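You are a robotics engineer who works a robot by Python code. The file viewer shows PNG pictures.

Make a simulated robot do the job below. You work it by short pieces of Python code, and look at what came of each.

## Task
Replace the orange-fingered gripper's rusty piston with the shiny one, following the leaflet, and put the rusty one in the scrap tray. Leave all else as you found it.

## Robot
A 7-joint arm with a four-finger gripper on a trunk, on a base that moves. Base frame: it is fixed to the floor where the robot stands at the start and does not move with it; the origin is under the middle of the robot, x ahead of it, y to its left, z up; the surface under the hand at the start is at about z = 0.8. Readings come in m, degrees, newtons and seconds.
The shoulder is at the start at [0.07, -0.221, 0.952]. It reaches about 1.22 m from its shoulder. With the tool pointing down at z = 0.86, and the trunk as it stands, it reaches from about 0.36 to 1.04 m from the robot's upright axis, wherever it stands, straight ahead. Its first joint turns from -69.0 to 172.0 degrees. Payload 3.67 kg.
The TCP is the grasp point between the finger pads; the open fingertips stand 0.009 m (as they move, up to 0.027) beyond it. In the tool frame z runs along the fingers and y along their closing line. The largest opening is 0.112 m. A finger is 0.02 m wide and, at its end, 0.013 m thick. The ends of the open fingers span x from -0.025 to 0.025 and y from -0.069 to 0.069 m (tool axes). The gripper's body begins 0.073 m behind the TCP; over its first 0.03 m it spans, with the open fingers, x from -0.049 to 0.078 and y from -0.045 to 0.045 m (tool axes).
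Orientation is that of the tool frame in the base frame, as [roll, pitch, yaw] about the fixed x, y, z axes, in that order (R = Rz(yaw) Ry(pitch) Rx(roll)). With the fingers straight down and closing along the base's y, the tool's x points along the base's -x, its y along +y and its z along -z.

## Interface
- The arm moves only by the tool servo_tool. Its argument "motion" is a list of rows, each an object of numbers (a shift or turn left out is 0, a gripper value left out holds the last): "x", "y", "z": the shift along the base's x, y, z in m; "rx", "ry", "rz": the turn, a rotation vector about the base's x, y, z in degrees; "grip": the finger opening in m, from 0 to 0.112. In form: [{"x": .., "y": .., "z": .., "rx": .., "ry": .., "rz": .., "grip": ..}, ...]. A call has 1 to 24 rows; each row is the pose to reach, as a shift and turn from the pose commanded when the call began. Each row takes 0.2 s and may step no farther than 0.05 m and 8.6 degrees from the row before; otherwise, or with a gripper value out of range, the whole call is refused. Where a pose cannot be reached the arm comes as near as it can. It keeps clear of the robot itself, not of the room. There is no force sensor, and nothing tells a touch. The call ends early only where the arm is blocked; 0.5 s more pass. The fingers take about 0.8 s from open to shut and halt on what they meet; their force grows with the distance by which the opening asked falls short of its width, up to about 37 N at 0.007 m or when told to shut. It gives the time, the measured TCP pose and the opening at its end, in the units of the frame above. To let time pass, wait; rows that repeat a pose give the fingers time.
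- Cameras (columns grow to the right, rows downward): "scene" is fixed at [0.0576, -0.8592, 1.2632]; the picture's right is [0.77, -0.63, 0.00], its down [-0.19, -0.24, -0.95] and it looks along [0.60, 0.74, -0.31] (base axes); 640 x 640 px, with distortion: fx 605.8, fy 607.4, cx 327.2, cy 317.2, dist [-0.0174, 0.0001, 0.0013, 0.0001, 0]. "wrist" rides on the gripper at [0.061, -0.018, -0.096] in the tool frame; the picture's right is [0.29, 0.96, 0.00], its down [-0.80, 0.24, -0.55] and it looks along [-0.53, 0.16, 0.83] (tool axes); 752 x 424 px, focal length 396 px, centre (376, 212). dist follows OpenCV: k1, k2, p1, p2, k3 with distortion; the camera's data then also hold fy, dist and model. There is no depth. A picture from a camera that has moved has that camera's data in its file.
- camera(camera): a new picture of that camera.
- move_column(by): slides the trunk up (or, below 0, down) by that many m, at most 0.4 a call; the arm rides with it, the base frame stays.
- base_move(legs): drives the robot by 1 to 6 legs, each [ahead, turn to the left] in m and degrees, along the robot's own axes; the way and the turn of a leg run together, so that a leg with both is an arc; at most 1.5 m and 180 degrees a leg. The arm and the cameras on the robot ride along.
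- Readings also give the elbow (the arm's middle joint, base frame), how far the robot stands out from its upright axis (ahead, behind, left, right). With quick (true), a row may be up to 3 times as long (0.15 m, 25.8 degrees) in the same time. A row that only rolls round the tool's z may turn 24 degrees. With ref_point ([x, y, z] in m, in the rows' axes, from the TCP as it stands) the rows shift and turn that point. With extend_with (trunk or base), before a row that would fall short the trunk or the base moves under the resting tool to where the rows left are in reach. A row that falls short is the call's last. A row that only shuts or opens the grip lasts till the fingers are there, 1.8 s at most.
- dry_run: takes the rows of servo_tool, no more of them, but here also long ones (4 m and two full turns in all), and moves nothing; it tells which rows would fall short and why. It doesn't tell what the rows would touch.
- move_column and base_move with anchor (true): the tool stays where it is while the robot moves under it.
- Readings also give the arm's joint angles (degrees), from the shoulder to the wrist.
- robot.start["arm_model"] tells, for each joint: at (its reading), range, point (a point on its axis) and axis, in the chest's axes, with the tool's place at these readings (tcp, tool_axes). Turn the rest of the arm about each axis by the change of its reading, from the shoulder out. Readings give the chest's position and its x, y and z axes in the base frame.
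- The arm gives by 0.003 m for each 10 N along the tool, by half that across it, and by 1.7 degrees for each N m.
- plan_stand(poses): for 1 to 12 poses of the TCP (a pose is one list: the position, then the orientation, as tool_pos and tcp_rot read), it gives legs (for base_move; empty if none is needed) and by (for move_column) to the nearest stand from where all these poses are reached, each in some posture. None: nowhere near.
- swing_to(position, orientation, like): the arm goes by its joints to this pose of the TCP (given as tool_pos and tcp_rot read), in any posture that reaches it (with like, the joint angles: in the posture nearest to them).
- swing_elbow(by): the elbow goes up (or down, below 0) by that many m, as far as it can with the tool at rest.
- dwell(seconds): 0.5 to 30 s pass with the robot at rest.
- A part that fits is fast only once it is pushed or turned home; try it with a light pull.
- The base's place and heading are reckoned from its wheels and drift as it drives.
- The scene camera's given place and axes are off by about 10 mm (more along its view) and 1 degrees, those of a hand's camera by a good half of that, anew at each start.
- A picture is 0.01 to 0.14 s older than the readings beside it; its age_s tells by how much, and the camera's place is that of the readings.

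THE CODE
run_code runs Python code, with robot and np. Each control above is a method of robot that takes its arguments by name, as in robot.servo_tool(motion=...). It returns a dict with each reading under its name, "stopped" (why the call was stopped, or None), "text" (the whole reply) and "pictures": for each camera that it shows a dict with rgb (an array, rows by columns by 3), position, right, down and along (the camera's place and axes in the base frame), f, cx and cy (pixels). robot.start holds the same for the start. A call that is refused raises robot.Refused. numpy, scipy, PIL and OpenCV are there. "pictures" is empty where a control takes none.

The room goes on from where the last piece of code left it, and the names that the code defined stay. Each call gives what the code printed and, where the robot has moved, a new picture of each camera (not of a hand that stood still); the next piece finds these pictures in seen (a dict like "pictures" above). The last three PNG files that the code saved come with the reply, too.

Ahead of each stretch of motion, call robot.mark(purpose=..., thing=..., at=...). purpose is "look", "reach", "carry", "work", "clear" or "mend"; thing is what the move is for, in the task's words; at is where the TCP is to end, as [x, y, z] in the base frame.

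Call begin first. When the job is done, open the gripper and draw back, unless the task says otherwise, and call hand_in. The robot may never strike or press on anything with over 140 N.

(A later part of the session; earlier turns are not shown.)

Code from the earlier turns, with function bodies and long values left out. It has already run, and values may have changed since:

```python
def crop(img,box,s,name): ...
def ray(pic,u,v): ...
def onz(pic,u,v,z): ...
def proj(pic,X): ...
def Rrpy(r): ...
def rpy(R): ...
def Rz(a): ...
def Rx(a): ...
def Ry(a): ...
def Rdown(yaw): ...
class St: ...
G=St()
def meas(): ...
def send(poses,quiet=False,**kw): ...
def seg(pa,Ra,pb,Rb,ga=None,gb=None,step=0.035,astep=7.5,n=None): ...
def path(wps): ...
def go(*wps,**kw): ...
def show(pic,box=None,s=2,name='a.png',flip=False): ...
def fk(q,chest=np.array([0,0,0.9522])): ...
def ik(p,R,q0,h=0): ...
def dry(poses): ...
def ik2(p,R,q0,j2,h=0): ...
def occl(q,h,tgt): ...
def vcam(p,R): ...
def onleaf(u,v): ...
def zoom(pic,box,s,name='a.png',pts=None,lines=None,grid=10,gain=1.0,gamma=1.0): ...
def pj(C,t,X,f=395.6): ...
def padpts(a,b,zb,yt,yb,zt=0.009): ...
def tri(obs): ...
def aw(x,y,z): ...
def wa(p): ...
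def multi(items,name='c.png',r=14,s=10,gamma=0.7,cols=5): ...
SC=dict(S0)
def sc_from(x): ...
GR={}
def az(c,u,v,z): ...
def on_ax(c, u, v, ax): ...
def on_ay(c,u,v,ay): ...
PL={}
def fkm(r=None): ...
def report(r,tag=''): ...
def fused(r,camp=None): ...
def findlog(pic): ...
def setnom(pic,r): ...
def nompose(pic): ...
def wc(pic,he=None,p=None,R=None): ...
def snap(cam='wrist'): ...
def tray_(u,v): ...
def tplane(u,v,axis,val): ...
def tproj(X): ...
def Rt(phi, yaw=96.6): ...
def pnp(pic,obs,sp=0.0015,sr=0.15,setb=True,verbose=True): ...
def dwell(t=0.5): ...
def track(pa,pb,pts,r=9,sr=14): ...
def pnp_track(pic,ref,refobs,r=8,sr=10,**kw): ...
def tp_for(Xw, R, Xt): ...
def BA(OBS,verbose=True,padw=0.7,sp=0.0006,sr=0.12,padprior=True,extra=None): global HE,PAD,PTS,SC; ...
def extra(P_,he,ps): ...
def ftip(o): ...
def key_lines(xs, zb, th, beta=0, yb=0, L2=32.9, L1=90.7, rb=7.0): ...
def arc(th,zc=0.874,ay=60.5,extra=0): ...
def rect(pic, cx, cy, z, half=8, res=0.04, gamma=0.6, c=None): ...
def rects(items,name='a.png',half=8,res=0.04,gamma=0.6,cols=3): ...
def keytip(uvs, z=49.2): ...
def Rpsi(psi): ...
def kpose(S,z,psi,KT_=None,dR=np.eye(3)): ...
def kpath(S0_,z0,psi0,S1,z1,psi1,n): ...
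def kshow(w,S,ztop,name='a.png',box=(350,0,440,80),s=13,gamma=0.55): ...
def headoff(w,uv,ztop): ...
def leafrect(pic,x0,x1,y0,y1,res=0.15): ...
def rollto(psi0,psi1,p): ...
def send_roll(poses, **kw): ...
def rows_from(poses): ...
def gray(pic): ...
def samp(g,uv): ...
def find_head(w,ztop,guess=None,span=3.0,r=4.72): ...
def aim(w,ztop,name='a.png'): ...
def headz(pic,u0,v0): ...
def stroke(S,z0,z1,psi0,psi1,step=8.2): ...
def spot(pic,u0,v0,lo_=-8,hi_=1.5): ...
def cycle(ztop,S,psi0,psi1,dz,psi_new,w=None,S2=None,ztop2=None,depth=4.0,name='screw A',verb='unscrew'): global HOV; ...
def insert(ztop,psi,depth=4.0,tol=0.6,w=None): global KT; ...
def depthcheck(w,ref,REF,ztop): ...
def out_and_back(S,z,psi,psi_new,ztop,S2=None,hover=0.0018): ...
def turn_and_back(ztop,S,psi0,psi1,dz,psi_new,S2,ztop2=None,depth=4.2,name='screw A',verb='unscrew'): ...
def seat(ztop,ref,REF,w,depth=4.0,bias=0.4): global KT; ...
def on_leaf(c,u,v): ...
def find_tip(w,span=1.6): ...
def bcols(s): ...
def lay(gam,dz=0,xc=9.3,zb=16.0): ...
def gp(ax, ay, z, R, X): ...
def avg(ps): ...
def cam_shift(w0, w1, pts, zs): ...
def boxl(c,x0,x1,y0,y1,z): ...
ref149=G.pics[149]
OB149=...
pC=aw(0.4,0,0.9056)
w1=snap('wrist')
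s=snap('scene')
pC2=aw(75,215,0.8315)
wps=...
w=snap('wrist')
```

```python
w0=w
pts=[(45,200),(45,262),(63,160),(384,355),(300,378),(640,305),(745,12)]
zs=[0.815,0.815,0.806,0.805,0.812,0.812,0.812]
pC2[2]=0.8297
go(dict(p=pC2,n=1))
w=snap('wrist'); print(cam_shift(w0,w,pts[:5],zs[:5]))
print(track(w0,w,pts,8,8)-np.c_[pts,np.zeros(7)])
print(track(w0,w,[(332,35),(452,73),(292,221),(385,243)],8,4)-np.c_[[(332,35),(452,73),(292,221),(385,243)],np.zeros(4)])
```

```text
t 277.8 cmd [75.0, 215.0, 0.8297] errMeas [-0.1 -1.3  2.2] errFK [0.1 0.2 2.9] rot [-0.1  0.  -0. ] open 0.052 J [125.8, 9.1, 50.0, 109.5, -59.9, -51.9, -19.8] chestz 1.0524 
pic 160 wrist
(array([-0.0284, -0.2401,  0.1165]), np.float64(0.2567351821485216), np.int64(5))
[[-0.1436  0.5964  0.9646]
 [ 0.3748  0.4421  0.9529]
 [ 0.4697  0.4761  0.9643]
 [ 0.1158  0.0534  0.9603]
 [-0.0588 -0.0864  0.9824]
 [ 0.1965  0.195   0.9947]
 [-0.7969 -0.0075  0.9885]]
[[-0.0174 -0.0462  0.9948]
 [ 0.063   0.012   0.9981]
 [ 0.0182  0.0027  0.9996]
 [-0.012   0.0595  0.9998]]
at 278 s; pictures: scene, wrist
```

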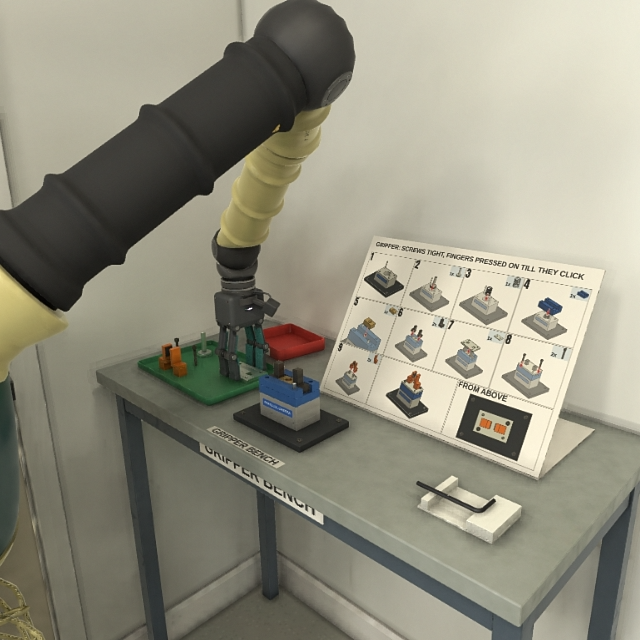

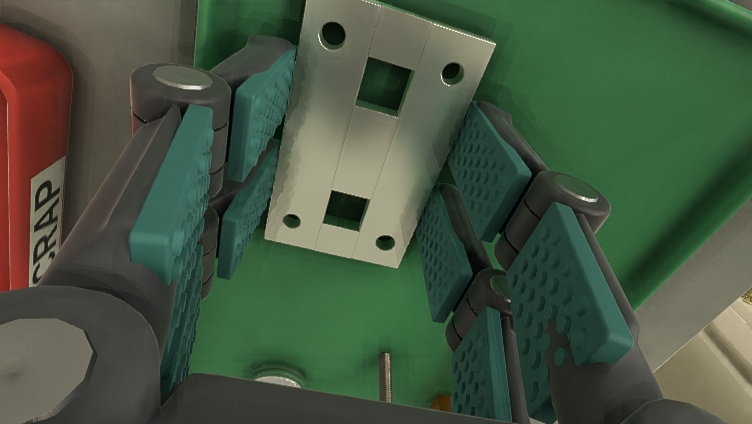

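```python
pC2[2]=0.8318; PL['cov']=pC2.copy()
robot.mark(purpose='clear',thing='cover',at=(pC2+[0,0,0.03]).tolist())
go(dict(p=pC2,n=1),dict(p=pC2,g=0.064,n=1))
w=snap('wrist'); print(cam_shift(w0,w,pts[:5],zs[:5]))
hp=[(332,35),(452,73),(292,221),(385,243)]
print(track(w0,w,hp,8,6)-np.c_[hp,np.zeros(4)])
```

```text
t 278.7 cmd [75.0, 215.0, 0.8318] errMeas [-0.5  0.5 -0.6] errFK [-0.8  1.1  1.1] rot [-0.1 -0.   0.1] open 0.0645 J [125.9, 9.0, 50.0, 109.6, -59.9, -51.8, -19.8] chestz 1.0521 
pic 161 wrist
(array([-0.3635,  0.7502, -0.3206]), np.float64(0.7748985984783187), np.int64(4))
[[-1.1737 -1.8756  0.984 ]
 [ 0.0934 -1.6553  0.971 ]
 [-1.1681 -0.5452  0.9516]
 [-0.4328 -0.1872  0.9667]]
at 279 s; pictures: scene, wrist
```

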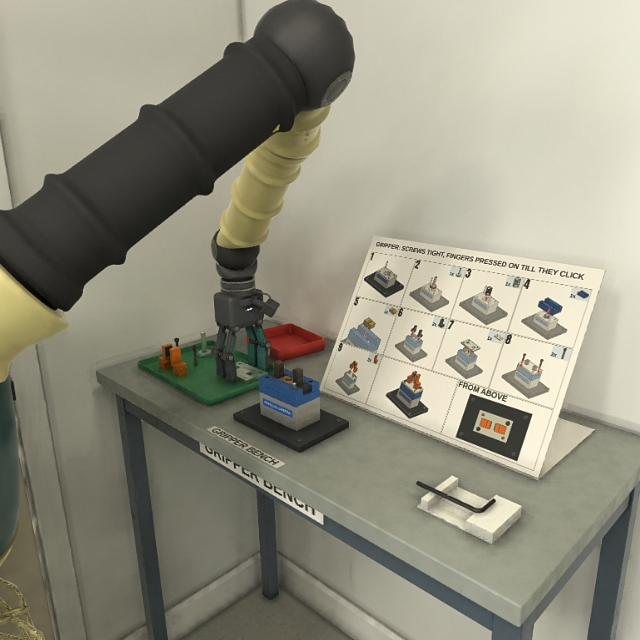

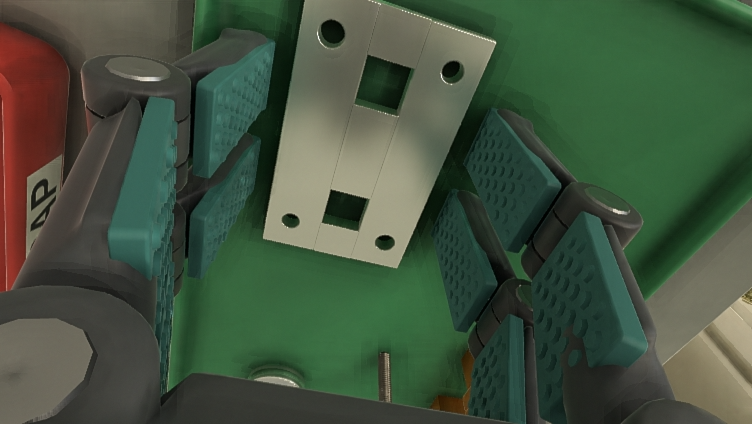

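```python
go(dict(p=pC2+[0,0,0.014],step=0.007),quiet=True)
pJ=aw(0,37,0.916)
robot.mark(purpose='reach',thing='left jaw',at=pJ.tolist())
wps=[dict(p=aw(66,195,0.885),step=0.045),dict(p=aw(30,110,0.94),step=0.045),dict(p=aw(4,48,0.945),step=0.036,g=0.05),dict(p=aw(0,37,0.938),step=0.007)]
print(dry(path(wps))['text'])
go(*wps)
w=snap('wrist'); s=snap('scene')
show(w,(200,0,600,260),4,'a.png')
zoom(s,(240,340,340,420),10,'b.png',gamma=0.8,grid=5)
```

```text
every row is in reach
every row is in reach
 t 281.4 cmd [-0.0, 37.0, 0.938] errMeas [-0.3  0.9 -1.2] errFK [-0.   1.6 -0.8] rot [-0.1  0.1  0. ] open 0.0505 J [139.5, 31.8, 46.4, 125.0, -59.4, -60.1, -28.1] chestz 1.0525 
pic 162 wrist
pic 163 scene
at 281 s; pictures: scene, wrist, a.png, b.png
```

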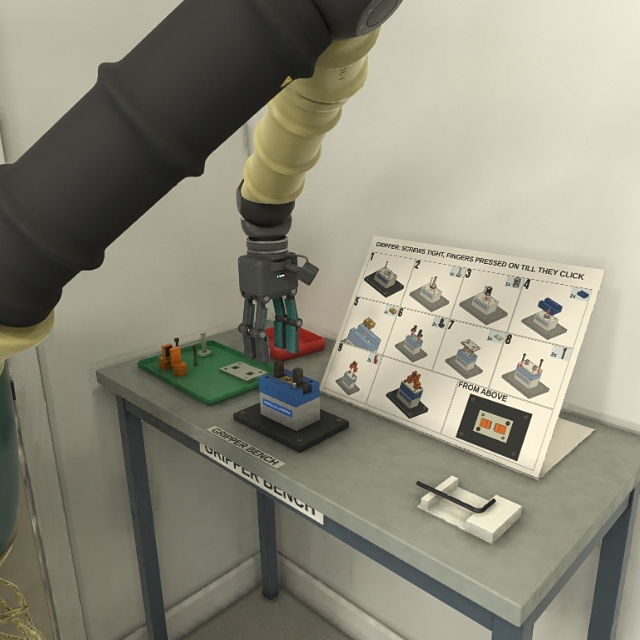

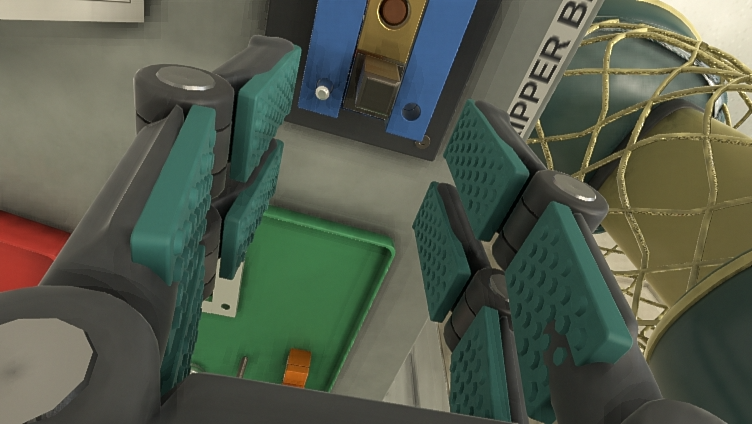

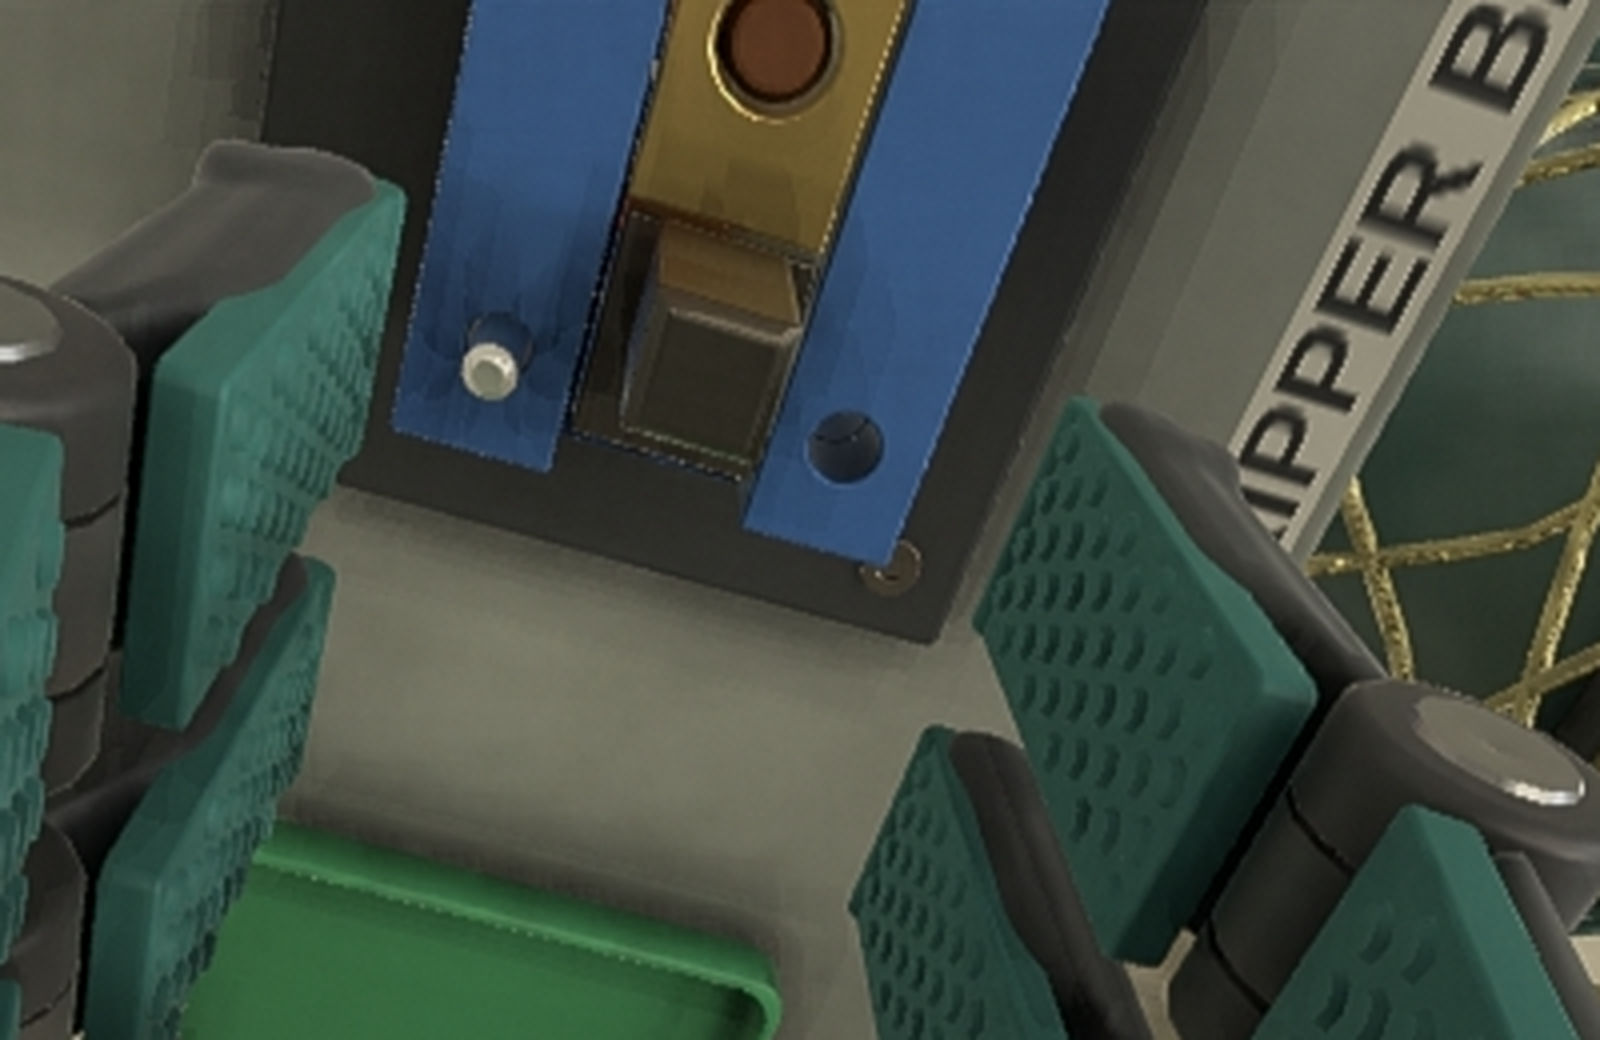

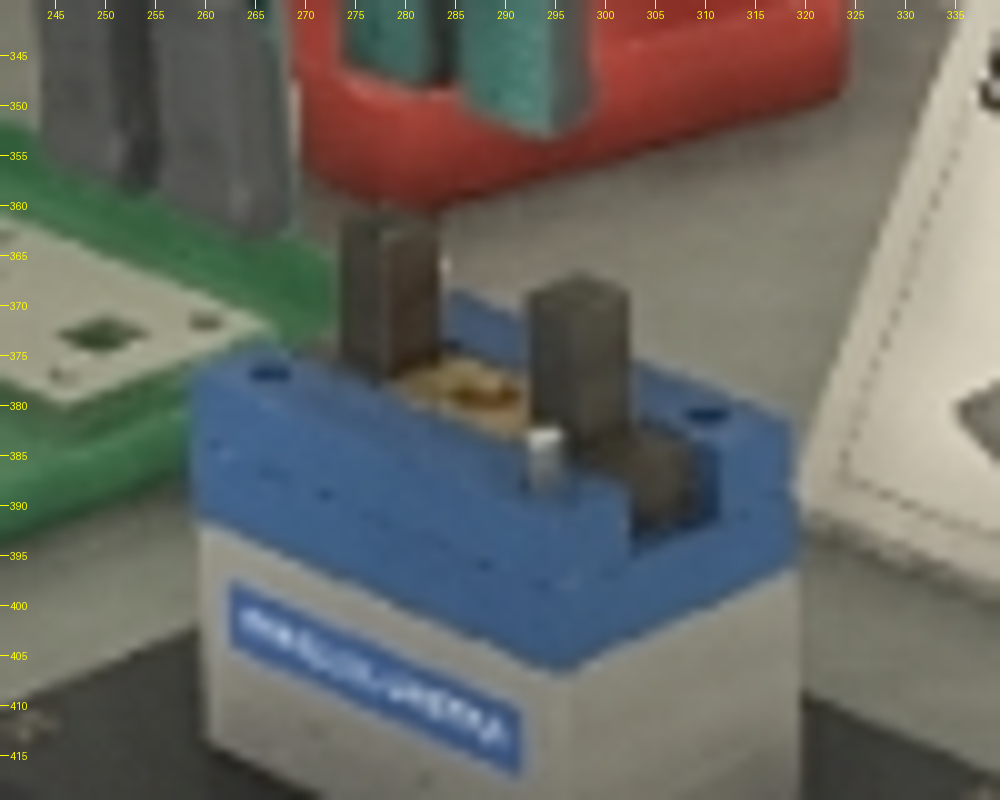

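```python
w162=G.pics[162]
OB162=[('dowelL',(322.0,92.6)),('plFL',(433.3,160.3)),('boltFL',(422.3,141.5)),(aw(26,43,0.879),(297.8,107.0)),(aw(-26,43,0.879),(421.5,140.8))]
pnp(w162,OB162)
c=wc(w162)
for n,uv,z in [('slot end L',(337.3,117.3),0.879),('slot end R',(385.5,131.3),0.879),('slotL top',(366.5,0),0.879),('slotR top',(428,0),0.879),('hole A',(410.9,111.2),0.879),
 ('post top 1',(368.8,77.2),0.903),('post top 2',(397.3,85.5),0.903),('post top 3',(385.8,114.7),0.903),('post top 4',(358.3,106.2),0.903),
 ('brass c1',(357.5,48.8),0.877),('brass c2',(405.3,62.8),0.877),('brass hole',(393.7,11),0.877),('hole l',(377,11),0.877),('hole r',(410.3,11),0.877),('rod',(394,10),0.875),('rod l',(382,10),0.875),('rod r',(406.3,10),0.875),('jaw c1',(343,107.5),0.877),('jaw c0',(357,52),0.877),('jaw c2',(403.5,66),0.877)]:
    print(n,az(c,*uv,z).round(2))
rects([(w162,0,20,0.879),(w162,0,20,0.903)],half=32,res=0.08,cols=2,gamma=0.7)
for n,uv in [('slot bottom front',(302.7,394.6)),('slot top front',(302.7,387.8)),('slot bottom back',(311.3,391.3)),('slot top back',(311.3,384.5))]:
    print(n,on_ay(SC,*uv,-43))
```

```text
pnp [-0.3385 37.8592  0.9375] vs cmd [-0.34  0.86 -0.5 ] rot vs cmd [-0.08  0.11 -0.09] res [ 0.4 -0.4 -0.4  0.2  0.3 -0.8 -0.2 -0.  -0.1  1. ]
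slot end L [10.   42.66  0.88]
slot end R [-10.29  42.84   0.88]
slotL top [10.25 -0.73  0.88]
slotR top [-9.87 -6.76  0.88]
hole A [-17.41  31.87   0.88]
post top 1 [ 3.97 17.46  0.9 ]
post top 2 [-5.57 17.36  0.9 ]
post top 3 [-4.95 27.72  0.9 ]
post top 4 [ 4.68 27.54  0.9 ]
brass c1 [ 9.01 15.76  0.88]
brass c2 [-9.5  15.41  0.88]
brass hole [0.14 0.03 0.88]
hole l [5.75 1.71 0.88]
hole r [-5.44 -1.64  0.88]
rod [-0.03 -0.08  0.88]
rod l [4.05 1.14 0.88]
rod r [-4.21 -1.33  0.88]
jaw c1 [ 8.74 38.82  0.88]
jaw c0 [ 8.9  16.89  0.88]
jaw c2 [-9.23 16.71  0.88]
slot bottom front [ -9.5818 -43.       0.868 ]
slot top front [ -9.1904 -43.       0.8792]
slot bottom back [  8.8902 -43.       0.8673]
slot top back [  9.2239 -43.       0.8787]
at 281 s; pictures: a.png
```

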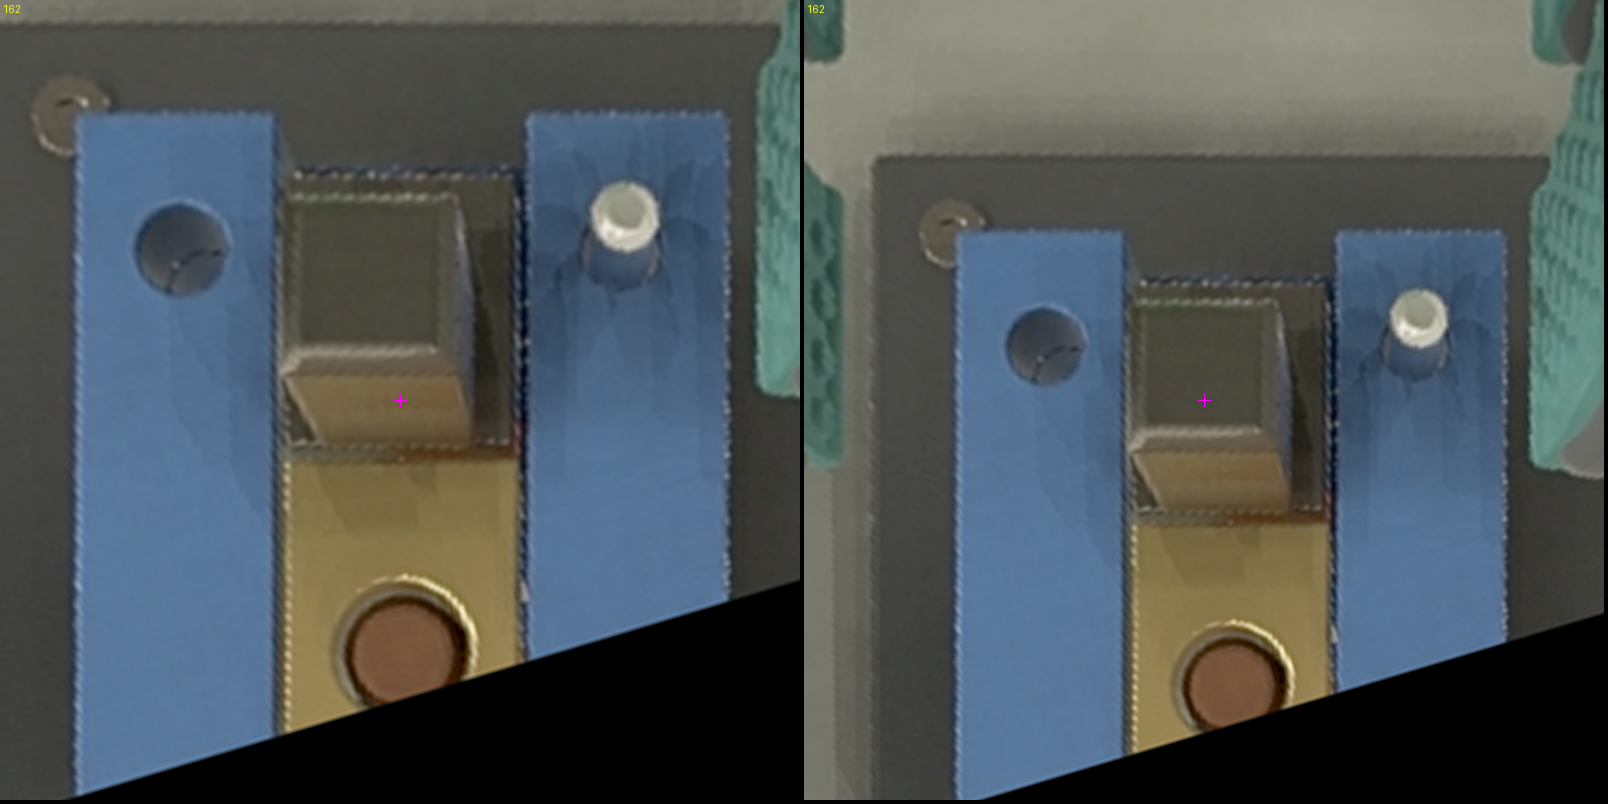

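```python
pJ=aw(0,37.0,0.916)
go(dict(p=pJ+[0,0,0.012],g=0.026,step=0.01),dict(p=pJ+[0,0,0.003],n=1),dict(p=pJ,n=1))
w=snap('wrist'); pnp_track(w,w162,OB162)
go(dict(p=pJ,g=0.0,n=1))
GR['jL']=pJ.copy()
w1=snap('wrist')
show(w,(226,0,526,200),4,'a.png');show(w1,(226,0,526,200),4,'b.png')
```

```text
t 282.3 cmd [-0.0, 37.0, 0.916] errMeas [ 0.9  1.1 -0.4] errFK [0.1 1.5 0.6] rot [-0.1  0.1  0.1] open 0.0263 J [138.4, 31.0, 45.1, 125.5, -61.1, -58.0, -27.2] chestz 1.0524 
pic 164 wrist
match [0.52 0.44 0.28 0.6  0.43]
Traceback (most recent call last):
  File "code37", line 11, in pnp_track
    return pnp(pic,obs,**kw)
  File "code35", line 7, in pnp
    s=least_squares(f,np.zeros(6),x_scale=0.001,loss='soft_l1',f_scale=2)
  File "code35", line 6, in f
    return np.r_[((proj(c,X)-uv)/0.5).ravel(),np.degrees(x[:3])/sr,x[3:]/sp]
                   ~~~~^^^^^
  File "code2", line 14, in proj
    X=np.atleast_2d(np.array(X,float))-np.array(pic['position'])
      ~~~~~~~~~~~~~~~~~~~~~~~~~~~~~~~~^~~~~~~~~~~~~~~~~~~~~~~~~~
ValueError: operands could not be broadcast together with shapes (1,0) (3,)
at 282 s; pictures: scene, wrist
```

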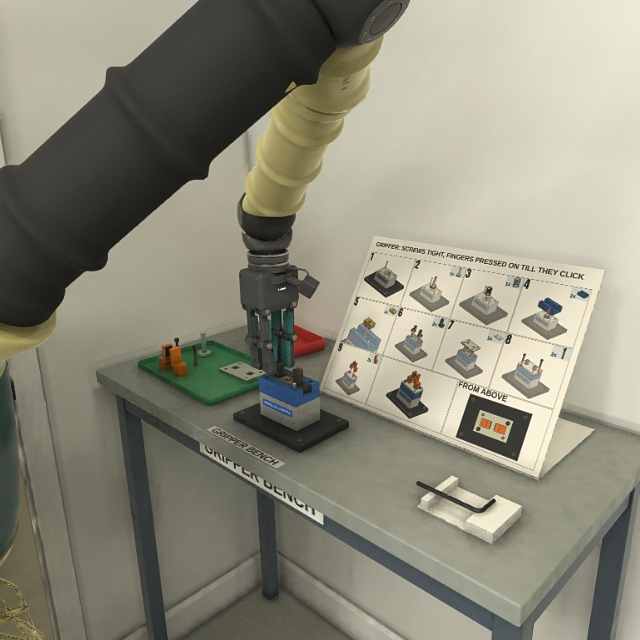

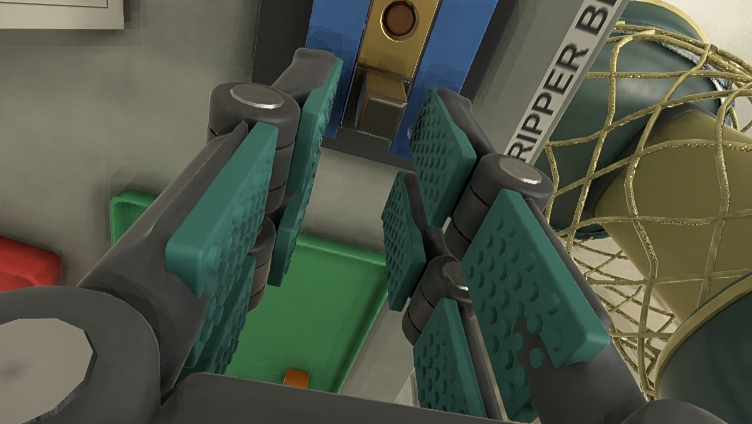

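```python
w=G.pics[164]
print([tplane(*uv,2,(w['np'][2]-0.903)).round(1) for uv in [(369,94),(403,104),(391,139),(357,129)]])
go(dict(p=pJ,g=0.0,n=1))
GR['jL']=pJ.copy()
w1=snap('wrist')
robot.mark(purpose='carry',thing='left jaw',at=aw(-25,262,0.853).tolist())
go(dict(p=pJ+[0,0,0.006],step=0.003),dict(p=pJ+[0,0,0.022],step=0.008))
w=snap('wrist'); s=snap('scene')
show(w1,(276,0,476,160),5,'a.png');show(w,(276,0,476,160),5,'b.png')
zoom(s,(240,340,340,420),10,'c.png',gamma=0.8,grid=5)
```

```text
[array([21.8, -4.6, 13.1]), array([21.9,  5.2, 13.1]), array([11.1,  5.2, 13.1]), array([11.2, -5. , 13.1])]
 t 282.8 cmd [-0.0, 37.0, 0.916] errMeas [-1.8  2.1 -0.2] errFK [-1.1  2.4  0.8] rot [-0.   0.2  0. ] open 0.0123 J [138.4, 31.0, 45.2, 125.6, -61.0, -58.0, -27.1] chestz 1.0524 
pic 165 wrist
 t 284.1 cmd [-0.0, 37.0, 0.938] errMeas [-0.8  2.  -0.8] errFK [-0.9  1.7  1.3] rot [-0.   0.1  0.1] open 0.0123 J [139.7, 31.9, 46.5, 125.1, -59.3, -60.2, -28.1] chestz 1.0523 
pic 166 wrist
pic 167 scene
at 284 s; pictures: scene, wrist, a.png, b.png, c.png
```

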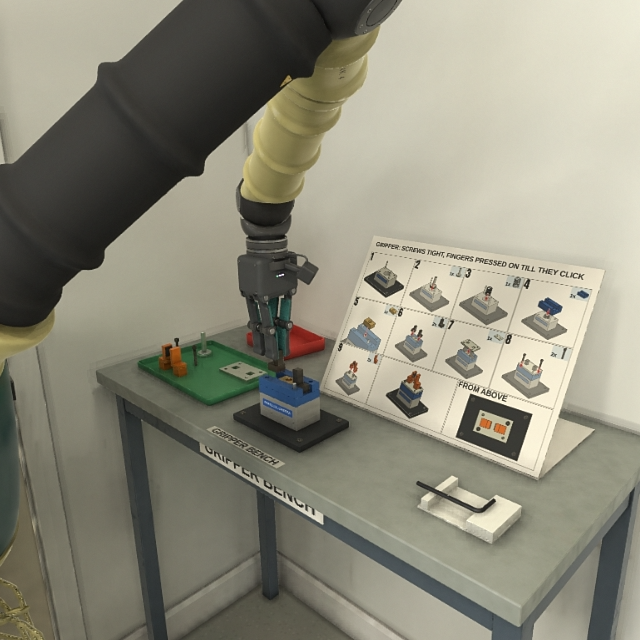

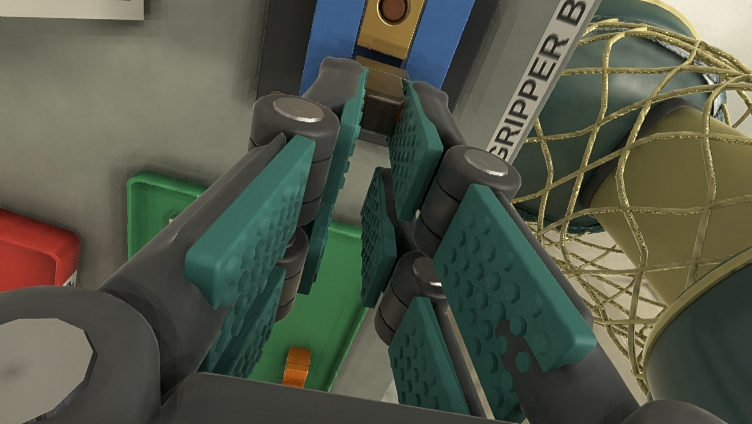

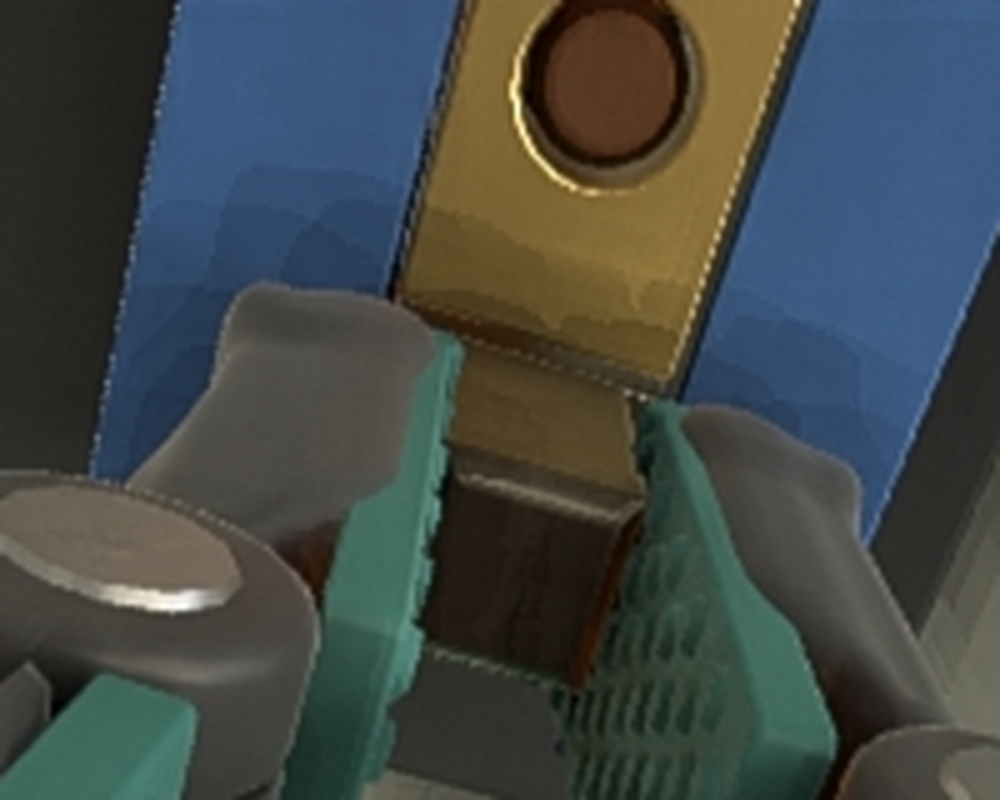

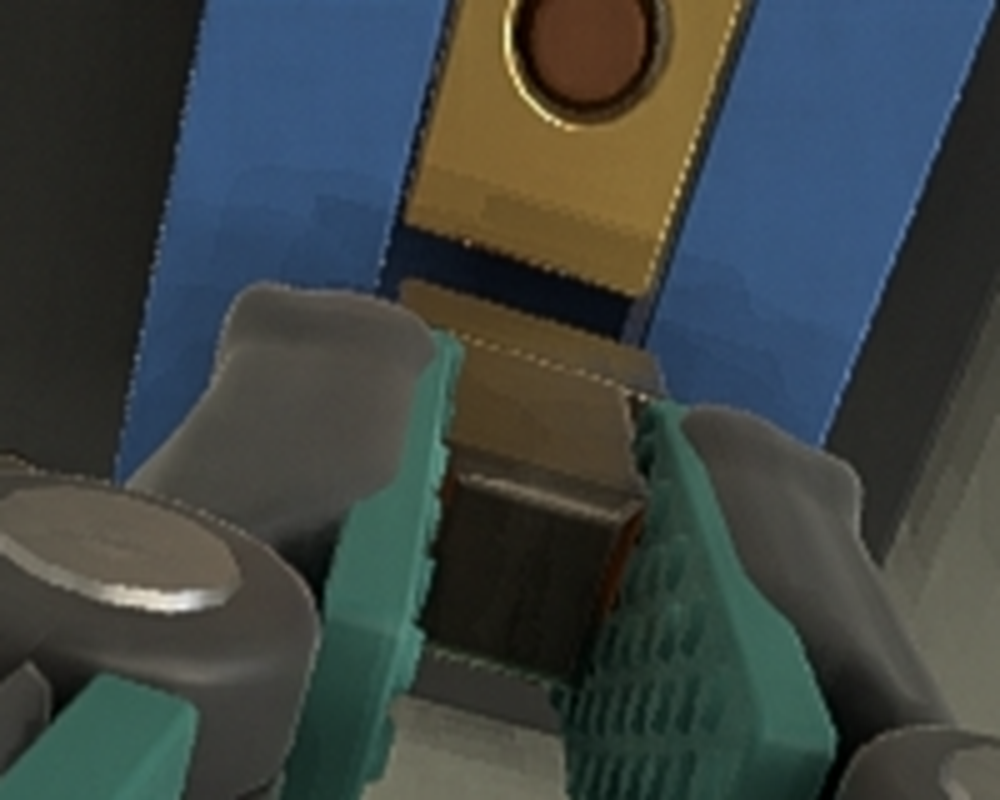

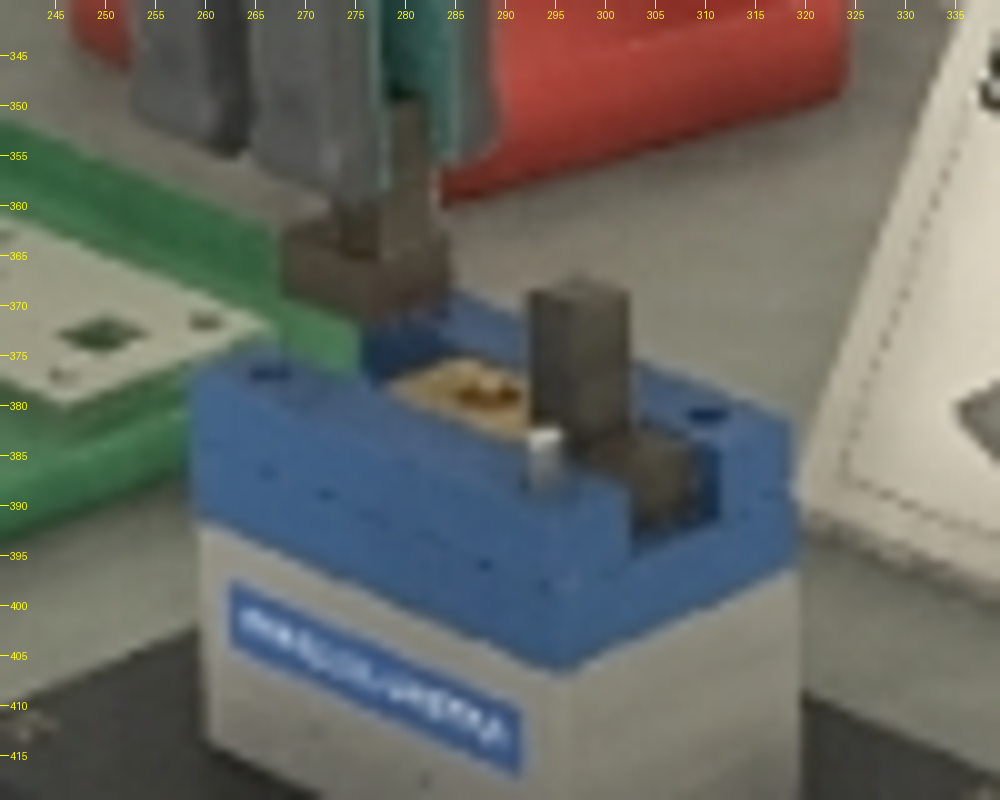

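```python
def setdown(p,R,zs_,pts=None,zpts=None):
    go(dict(p=p,R=R,step=0.0016))
pJ2=aw(-28,250,0.8525)
robot.mark(purpose='carry',thing='left jaw',at=pJ2.tolist())
wps=[dict(p=aw(-3,60,0.944),n=1),dict(p=aw(-14,140,0.93),step=0.042),dict(p=aw(-26,235,0.89),step=0.04),dict(p=aw(-28,250,0.868),step=0.02),dict(p=pJ2+[0,0,0.007],n=1),dict(p=pJ2+[0,0,0.003],n=1),dict(p=pJ2+[0,0,0.0015],n=1),dict(p=pJ2,n=1),dict(p=pJ2-[0,0,0.001],n=1)]
print(dry(path(wps))['text'])
go(*wps)
w=snap('wrist'); show(w,None,2,'a.png')
```

```text
every row is in reach
every row is in reach
 t 286.7 cmd [-28.0, 250.0, 0.8515] errMeas [-1.1  0.7  2.6] errFK [-0.8  1.5  3.7] rot [-0.   0.1  0.1] open 0.0123 J [132.0, 6.2, 53.3, 120.3, -59.1, -48.0, -9.0] chestz 1.0522 
pic 168 wrist
at 287 s; pictures: scene, wrist, a.png
```

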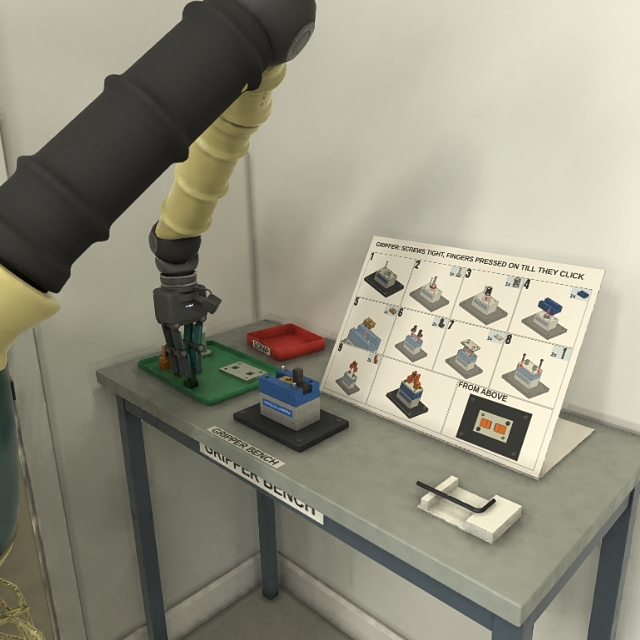

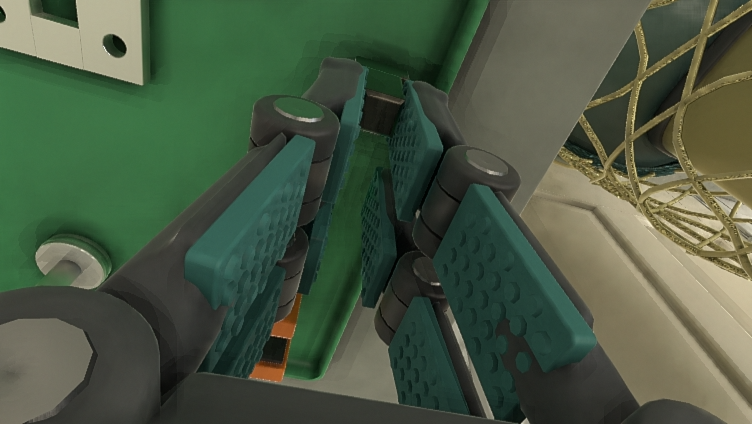

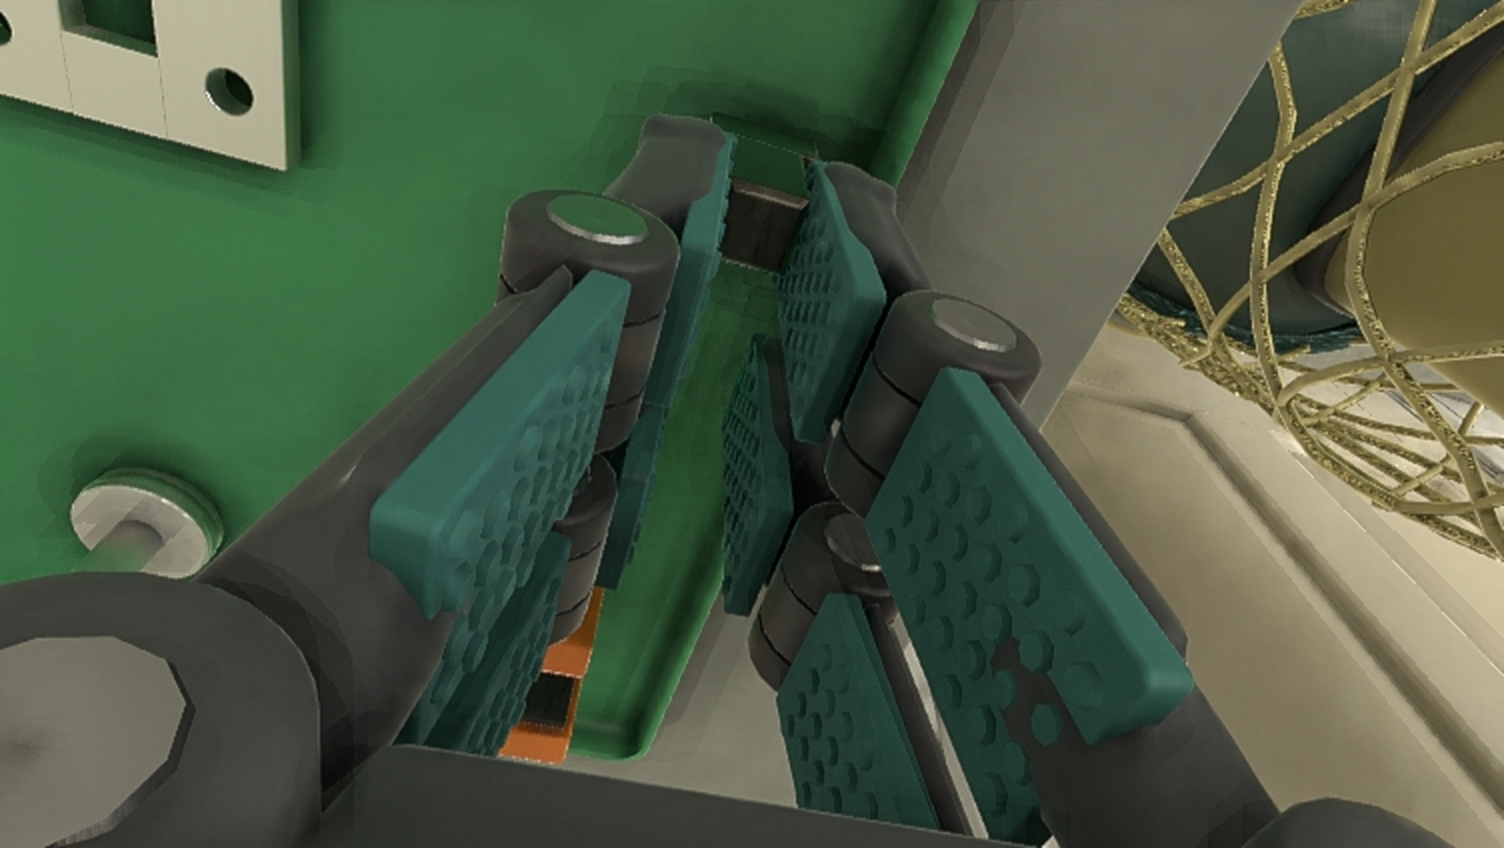

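```python
pJ2[2]=0.8538; PL['jL']=pJ2.copy()
robot.mark(purpose='clear',thing='left jaw',at=(pJ2+[0,0,0.03]).tolist())
go(dict(p=pJ2,n=1),dict(p=pJ2,g=0.026,n=1))
wjL=snap('wrist')
go(dict(p=pJ2+[0,0,0.022],step=0.011),quiet=True)
pK=aw(0,-7.5,0.916)
robot.mark(purpose='reach',thing='right jaw',at=pK.tolist())
wps=[dict(p=aw(-25,225,0.905),step=0.045),dict(p=aw(-10,90,0.945),step=0.045),dict(p=aw(-1,3,0.945),step=0.044,g=0.04),dict(p=aw(0,-7.5,0.936),step=0.007)]
print(dry(path(wps))['text'])
go(*wps)
w=snap('wrist'); s=snap('scene')
show(w,(200,0,600,260),4,'a.png')
show(wjL,(276,0,476,160),5,'b.png')
```

```text
t 287.7 cmd [-28.0, 250.0, 0.8538] errMeas [-1.6 -0.5  1. ] errFK [-0.7  0.   2.5] rot [-0.1  0.1 -0. ] open 0.0262 J [132.2, 6.3, 53.2, 120.4, -59.0, -48.0, -9.0] chestz 1.0521 
pic 169 wrist
every row is in reach
every row is in reach
 t 290.8 cmd [0.0, -7.5, 0.936] errMeas [-1.3 -1.7 -1.4] errFK [-1.4 -0.9  0.5] rot [ 0.1 -0.   0.1] open 0.0398 J [140.8, 37.0, 43.7, 125.9, -61.3, -61.7, -31.6] chestz 1.0521 
pic 170 wrist
pic 171 scene
at 291 s; pictures: scene, wrist, a.png, b.png
```

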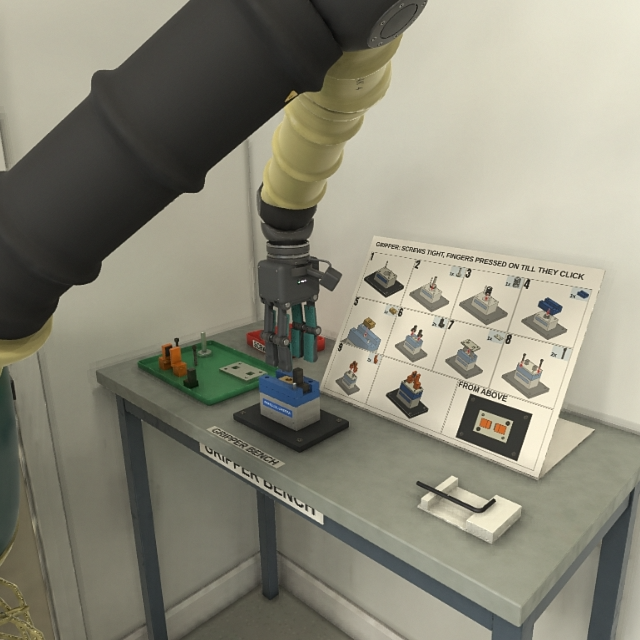

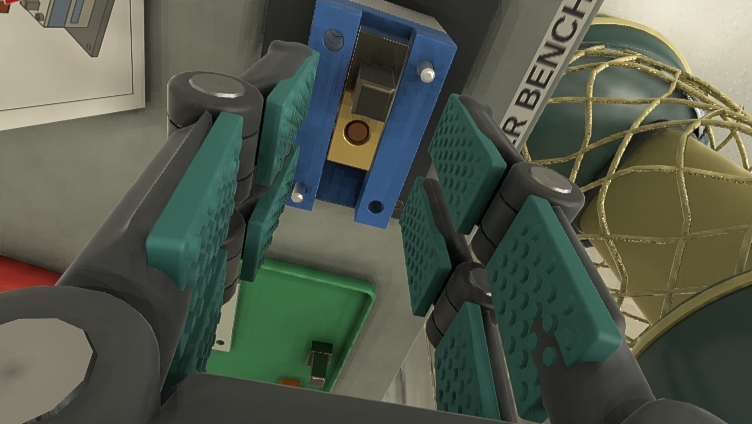

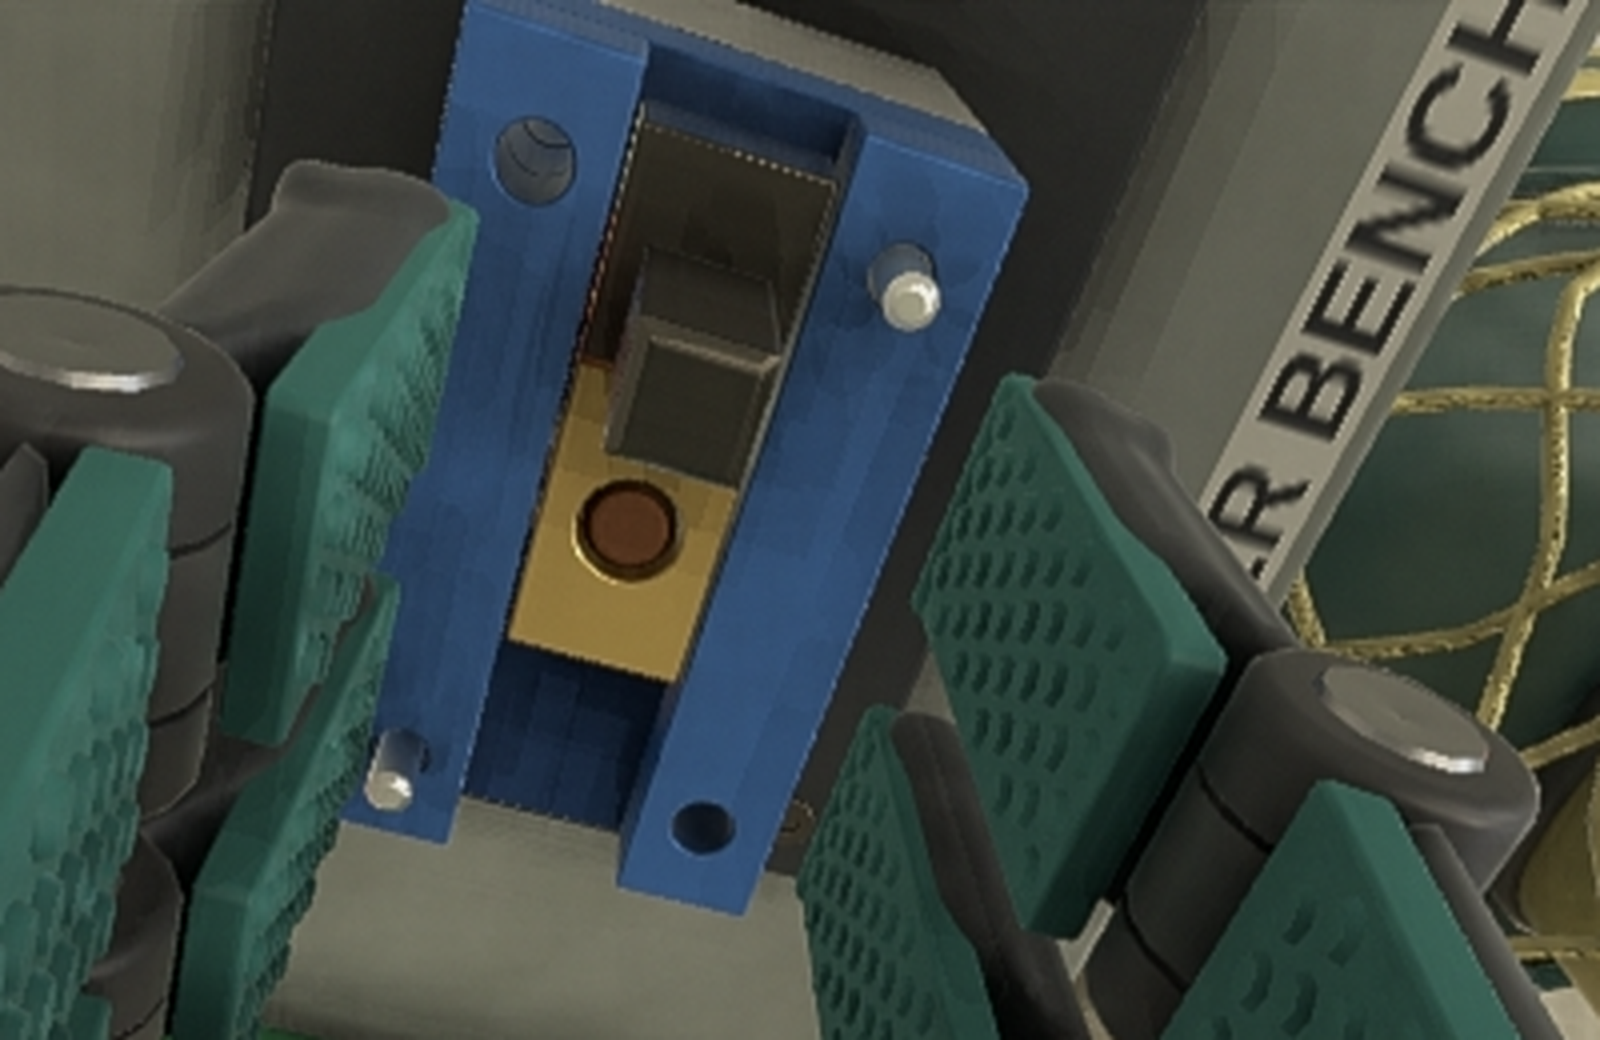

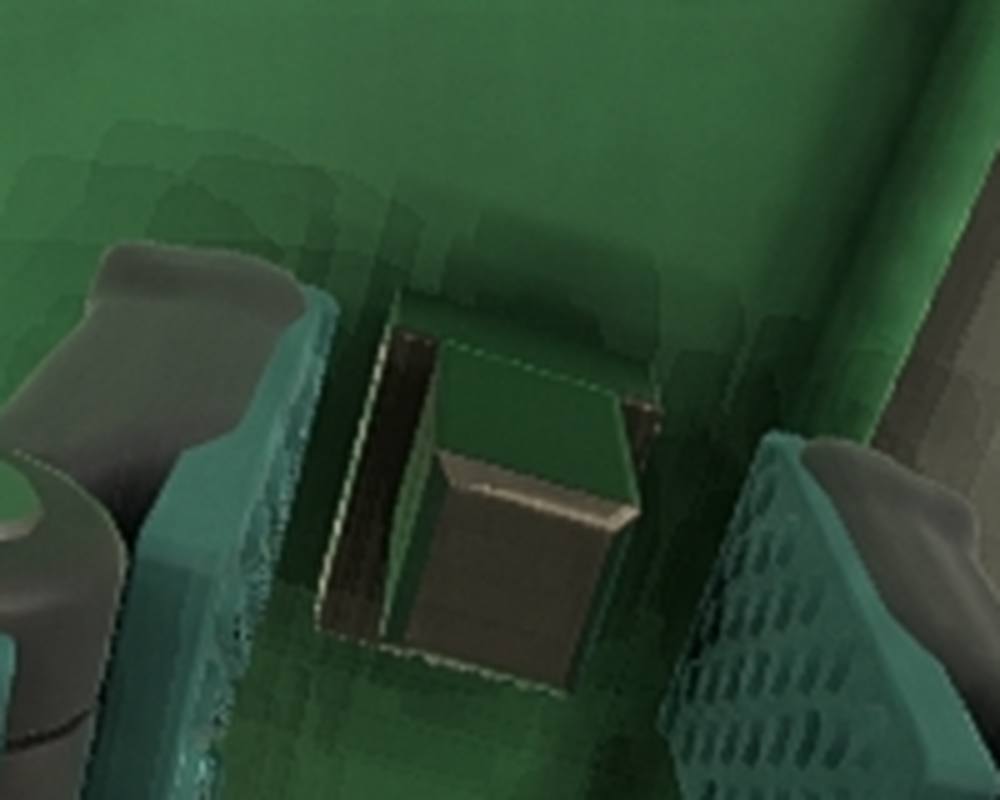

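```python
w170=G.pics[170]
f4=lambda x,y:((x/4+200-0.5),(y/4-0.5))
OB170=[('dowelL',f4(389,791)),('dowelR',f4(909,299)),(aw(-26,43,0.879),f4(743,914)),(aw(-26,-43,0.879),f4(1028,189)),(aw(10,43,0.879),f4(446,843)),(aw(-10,43,0.879),f4(619,884)),(aw(10,-43,0.879),f4(642,59)),(aw(-10,-43,0.879),f4(860,132)),(aw(17.6,-32,0.879),f4(535,159)),(aw(-17.6,32,0.879),f4(702,828))]
pnp(w170,OB170); c=wc(w170); c2=wc(w162)
g4=lambda x,y:((x/4+200-0.5),(y/4-0.5))
for n,a,b in [('brass c1',f4(508,637),g4(630,197)),('brass c2',f4(678,681),g4(822,253)),('rod',f4(628,524),g4(777,42)),('hole',f4(627,531),g4(776,46))]:
    r=tri([(c,*a),(c2,*b)]) if False else None
    try: r=tri([(c,a),(c2,b)])
    except Exception as e: r=tri([(c,*a),(c2,*b)])
    print(n,r if not isinstance(r,np.ndarray) else wa(r))
for n,uv,z in [('post',f4(650,341),0.903),('post',f4(765,376),0.903),('post',f4(727,483),0.903),('post',f4(619,452),0.903),('jaw',f4(644,121),0.877),('jaw',f4(835,184),0.877),('slotfloor',f4(463,795),0.868),('slotfloor',f4(622,832),0.868),('slotfloor',f4(648,38),0.868),('brass',f4(583,362),0.877)]:
    print(n,az(c,*uv,z).round(2))
print('floor z',on_ay(c,*f4(463,795),43),on_ay(c,*f4(622,832),43))
```

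```text
pnp [-1.376  -9.356   0.9372] vs cmd [-1.38 -1.86  1.22] rot vs cmd [ 0.11 -0.02 -0.04] res [ 0.1 -1.6 -1.1  0.2  0.   0.5  0.4 -0.7  0.3  0.5 -1.3  0.3  1.   0.1  0.8 -0.2 -0.9  0.9  0.1 -0.5]
brass c1 (array([ 0.5806, -0.1102,  0.8771]), [array([-0.1, -0. ]), array([0.1, 0. ])])
brass c2 (array([ 0.562 , -0.1128,  0.8778]), [array([-0.6, -0.2]), array([0.7, 0.3])])
rod (array([ 0.5734, -0.1271,  0.8765]), [array([-0.1, -0. ]), array([0.1, 0. ])])
hole (array([ 0.5735, -0.1269,  0.878 ]), [array([-0.2, -0.1]), array([0.3, 0.1])])
post [  4.48 -26.81   0.9 ]
post [ -5.24 -26.78   0.9 ]
post [ -4.97 -17.2    0.9 ]
post [  4.47 -17.19   0.9 ]
jaw [  8.81 -37.86   0.88]
jaw [ -9.36 -37.77   0.88]
slotfloor [ 9.52 42.98  0.87]
slotfloor [-10.45  42.68   0.87]
slotfloor [ 10.17 -43.21   0.87]
brass [  8.71 -15.32   0.88]
floor z [ 9.5177 43.      0.868 ] [-10.5152  43.       0.8675]
at 291 s; pictures: none, as the robot has not moved
```

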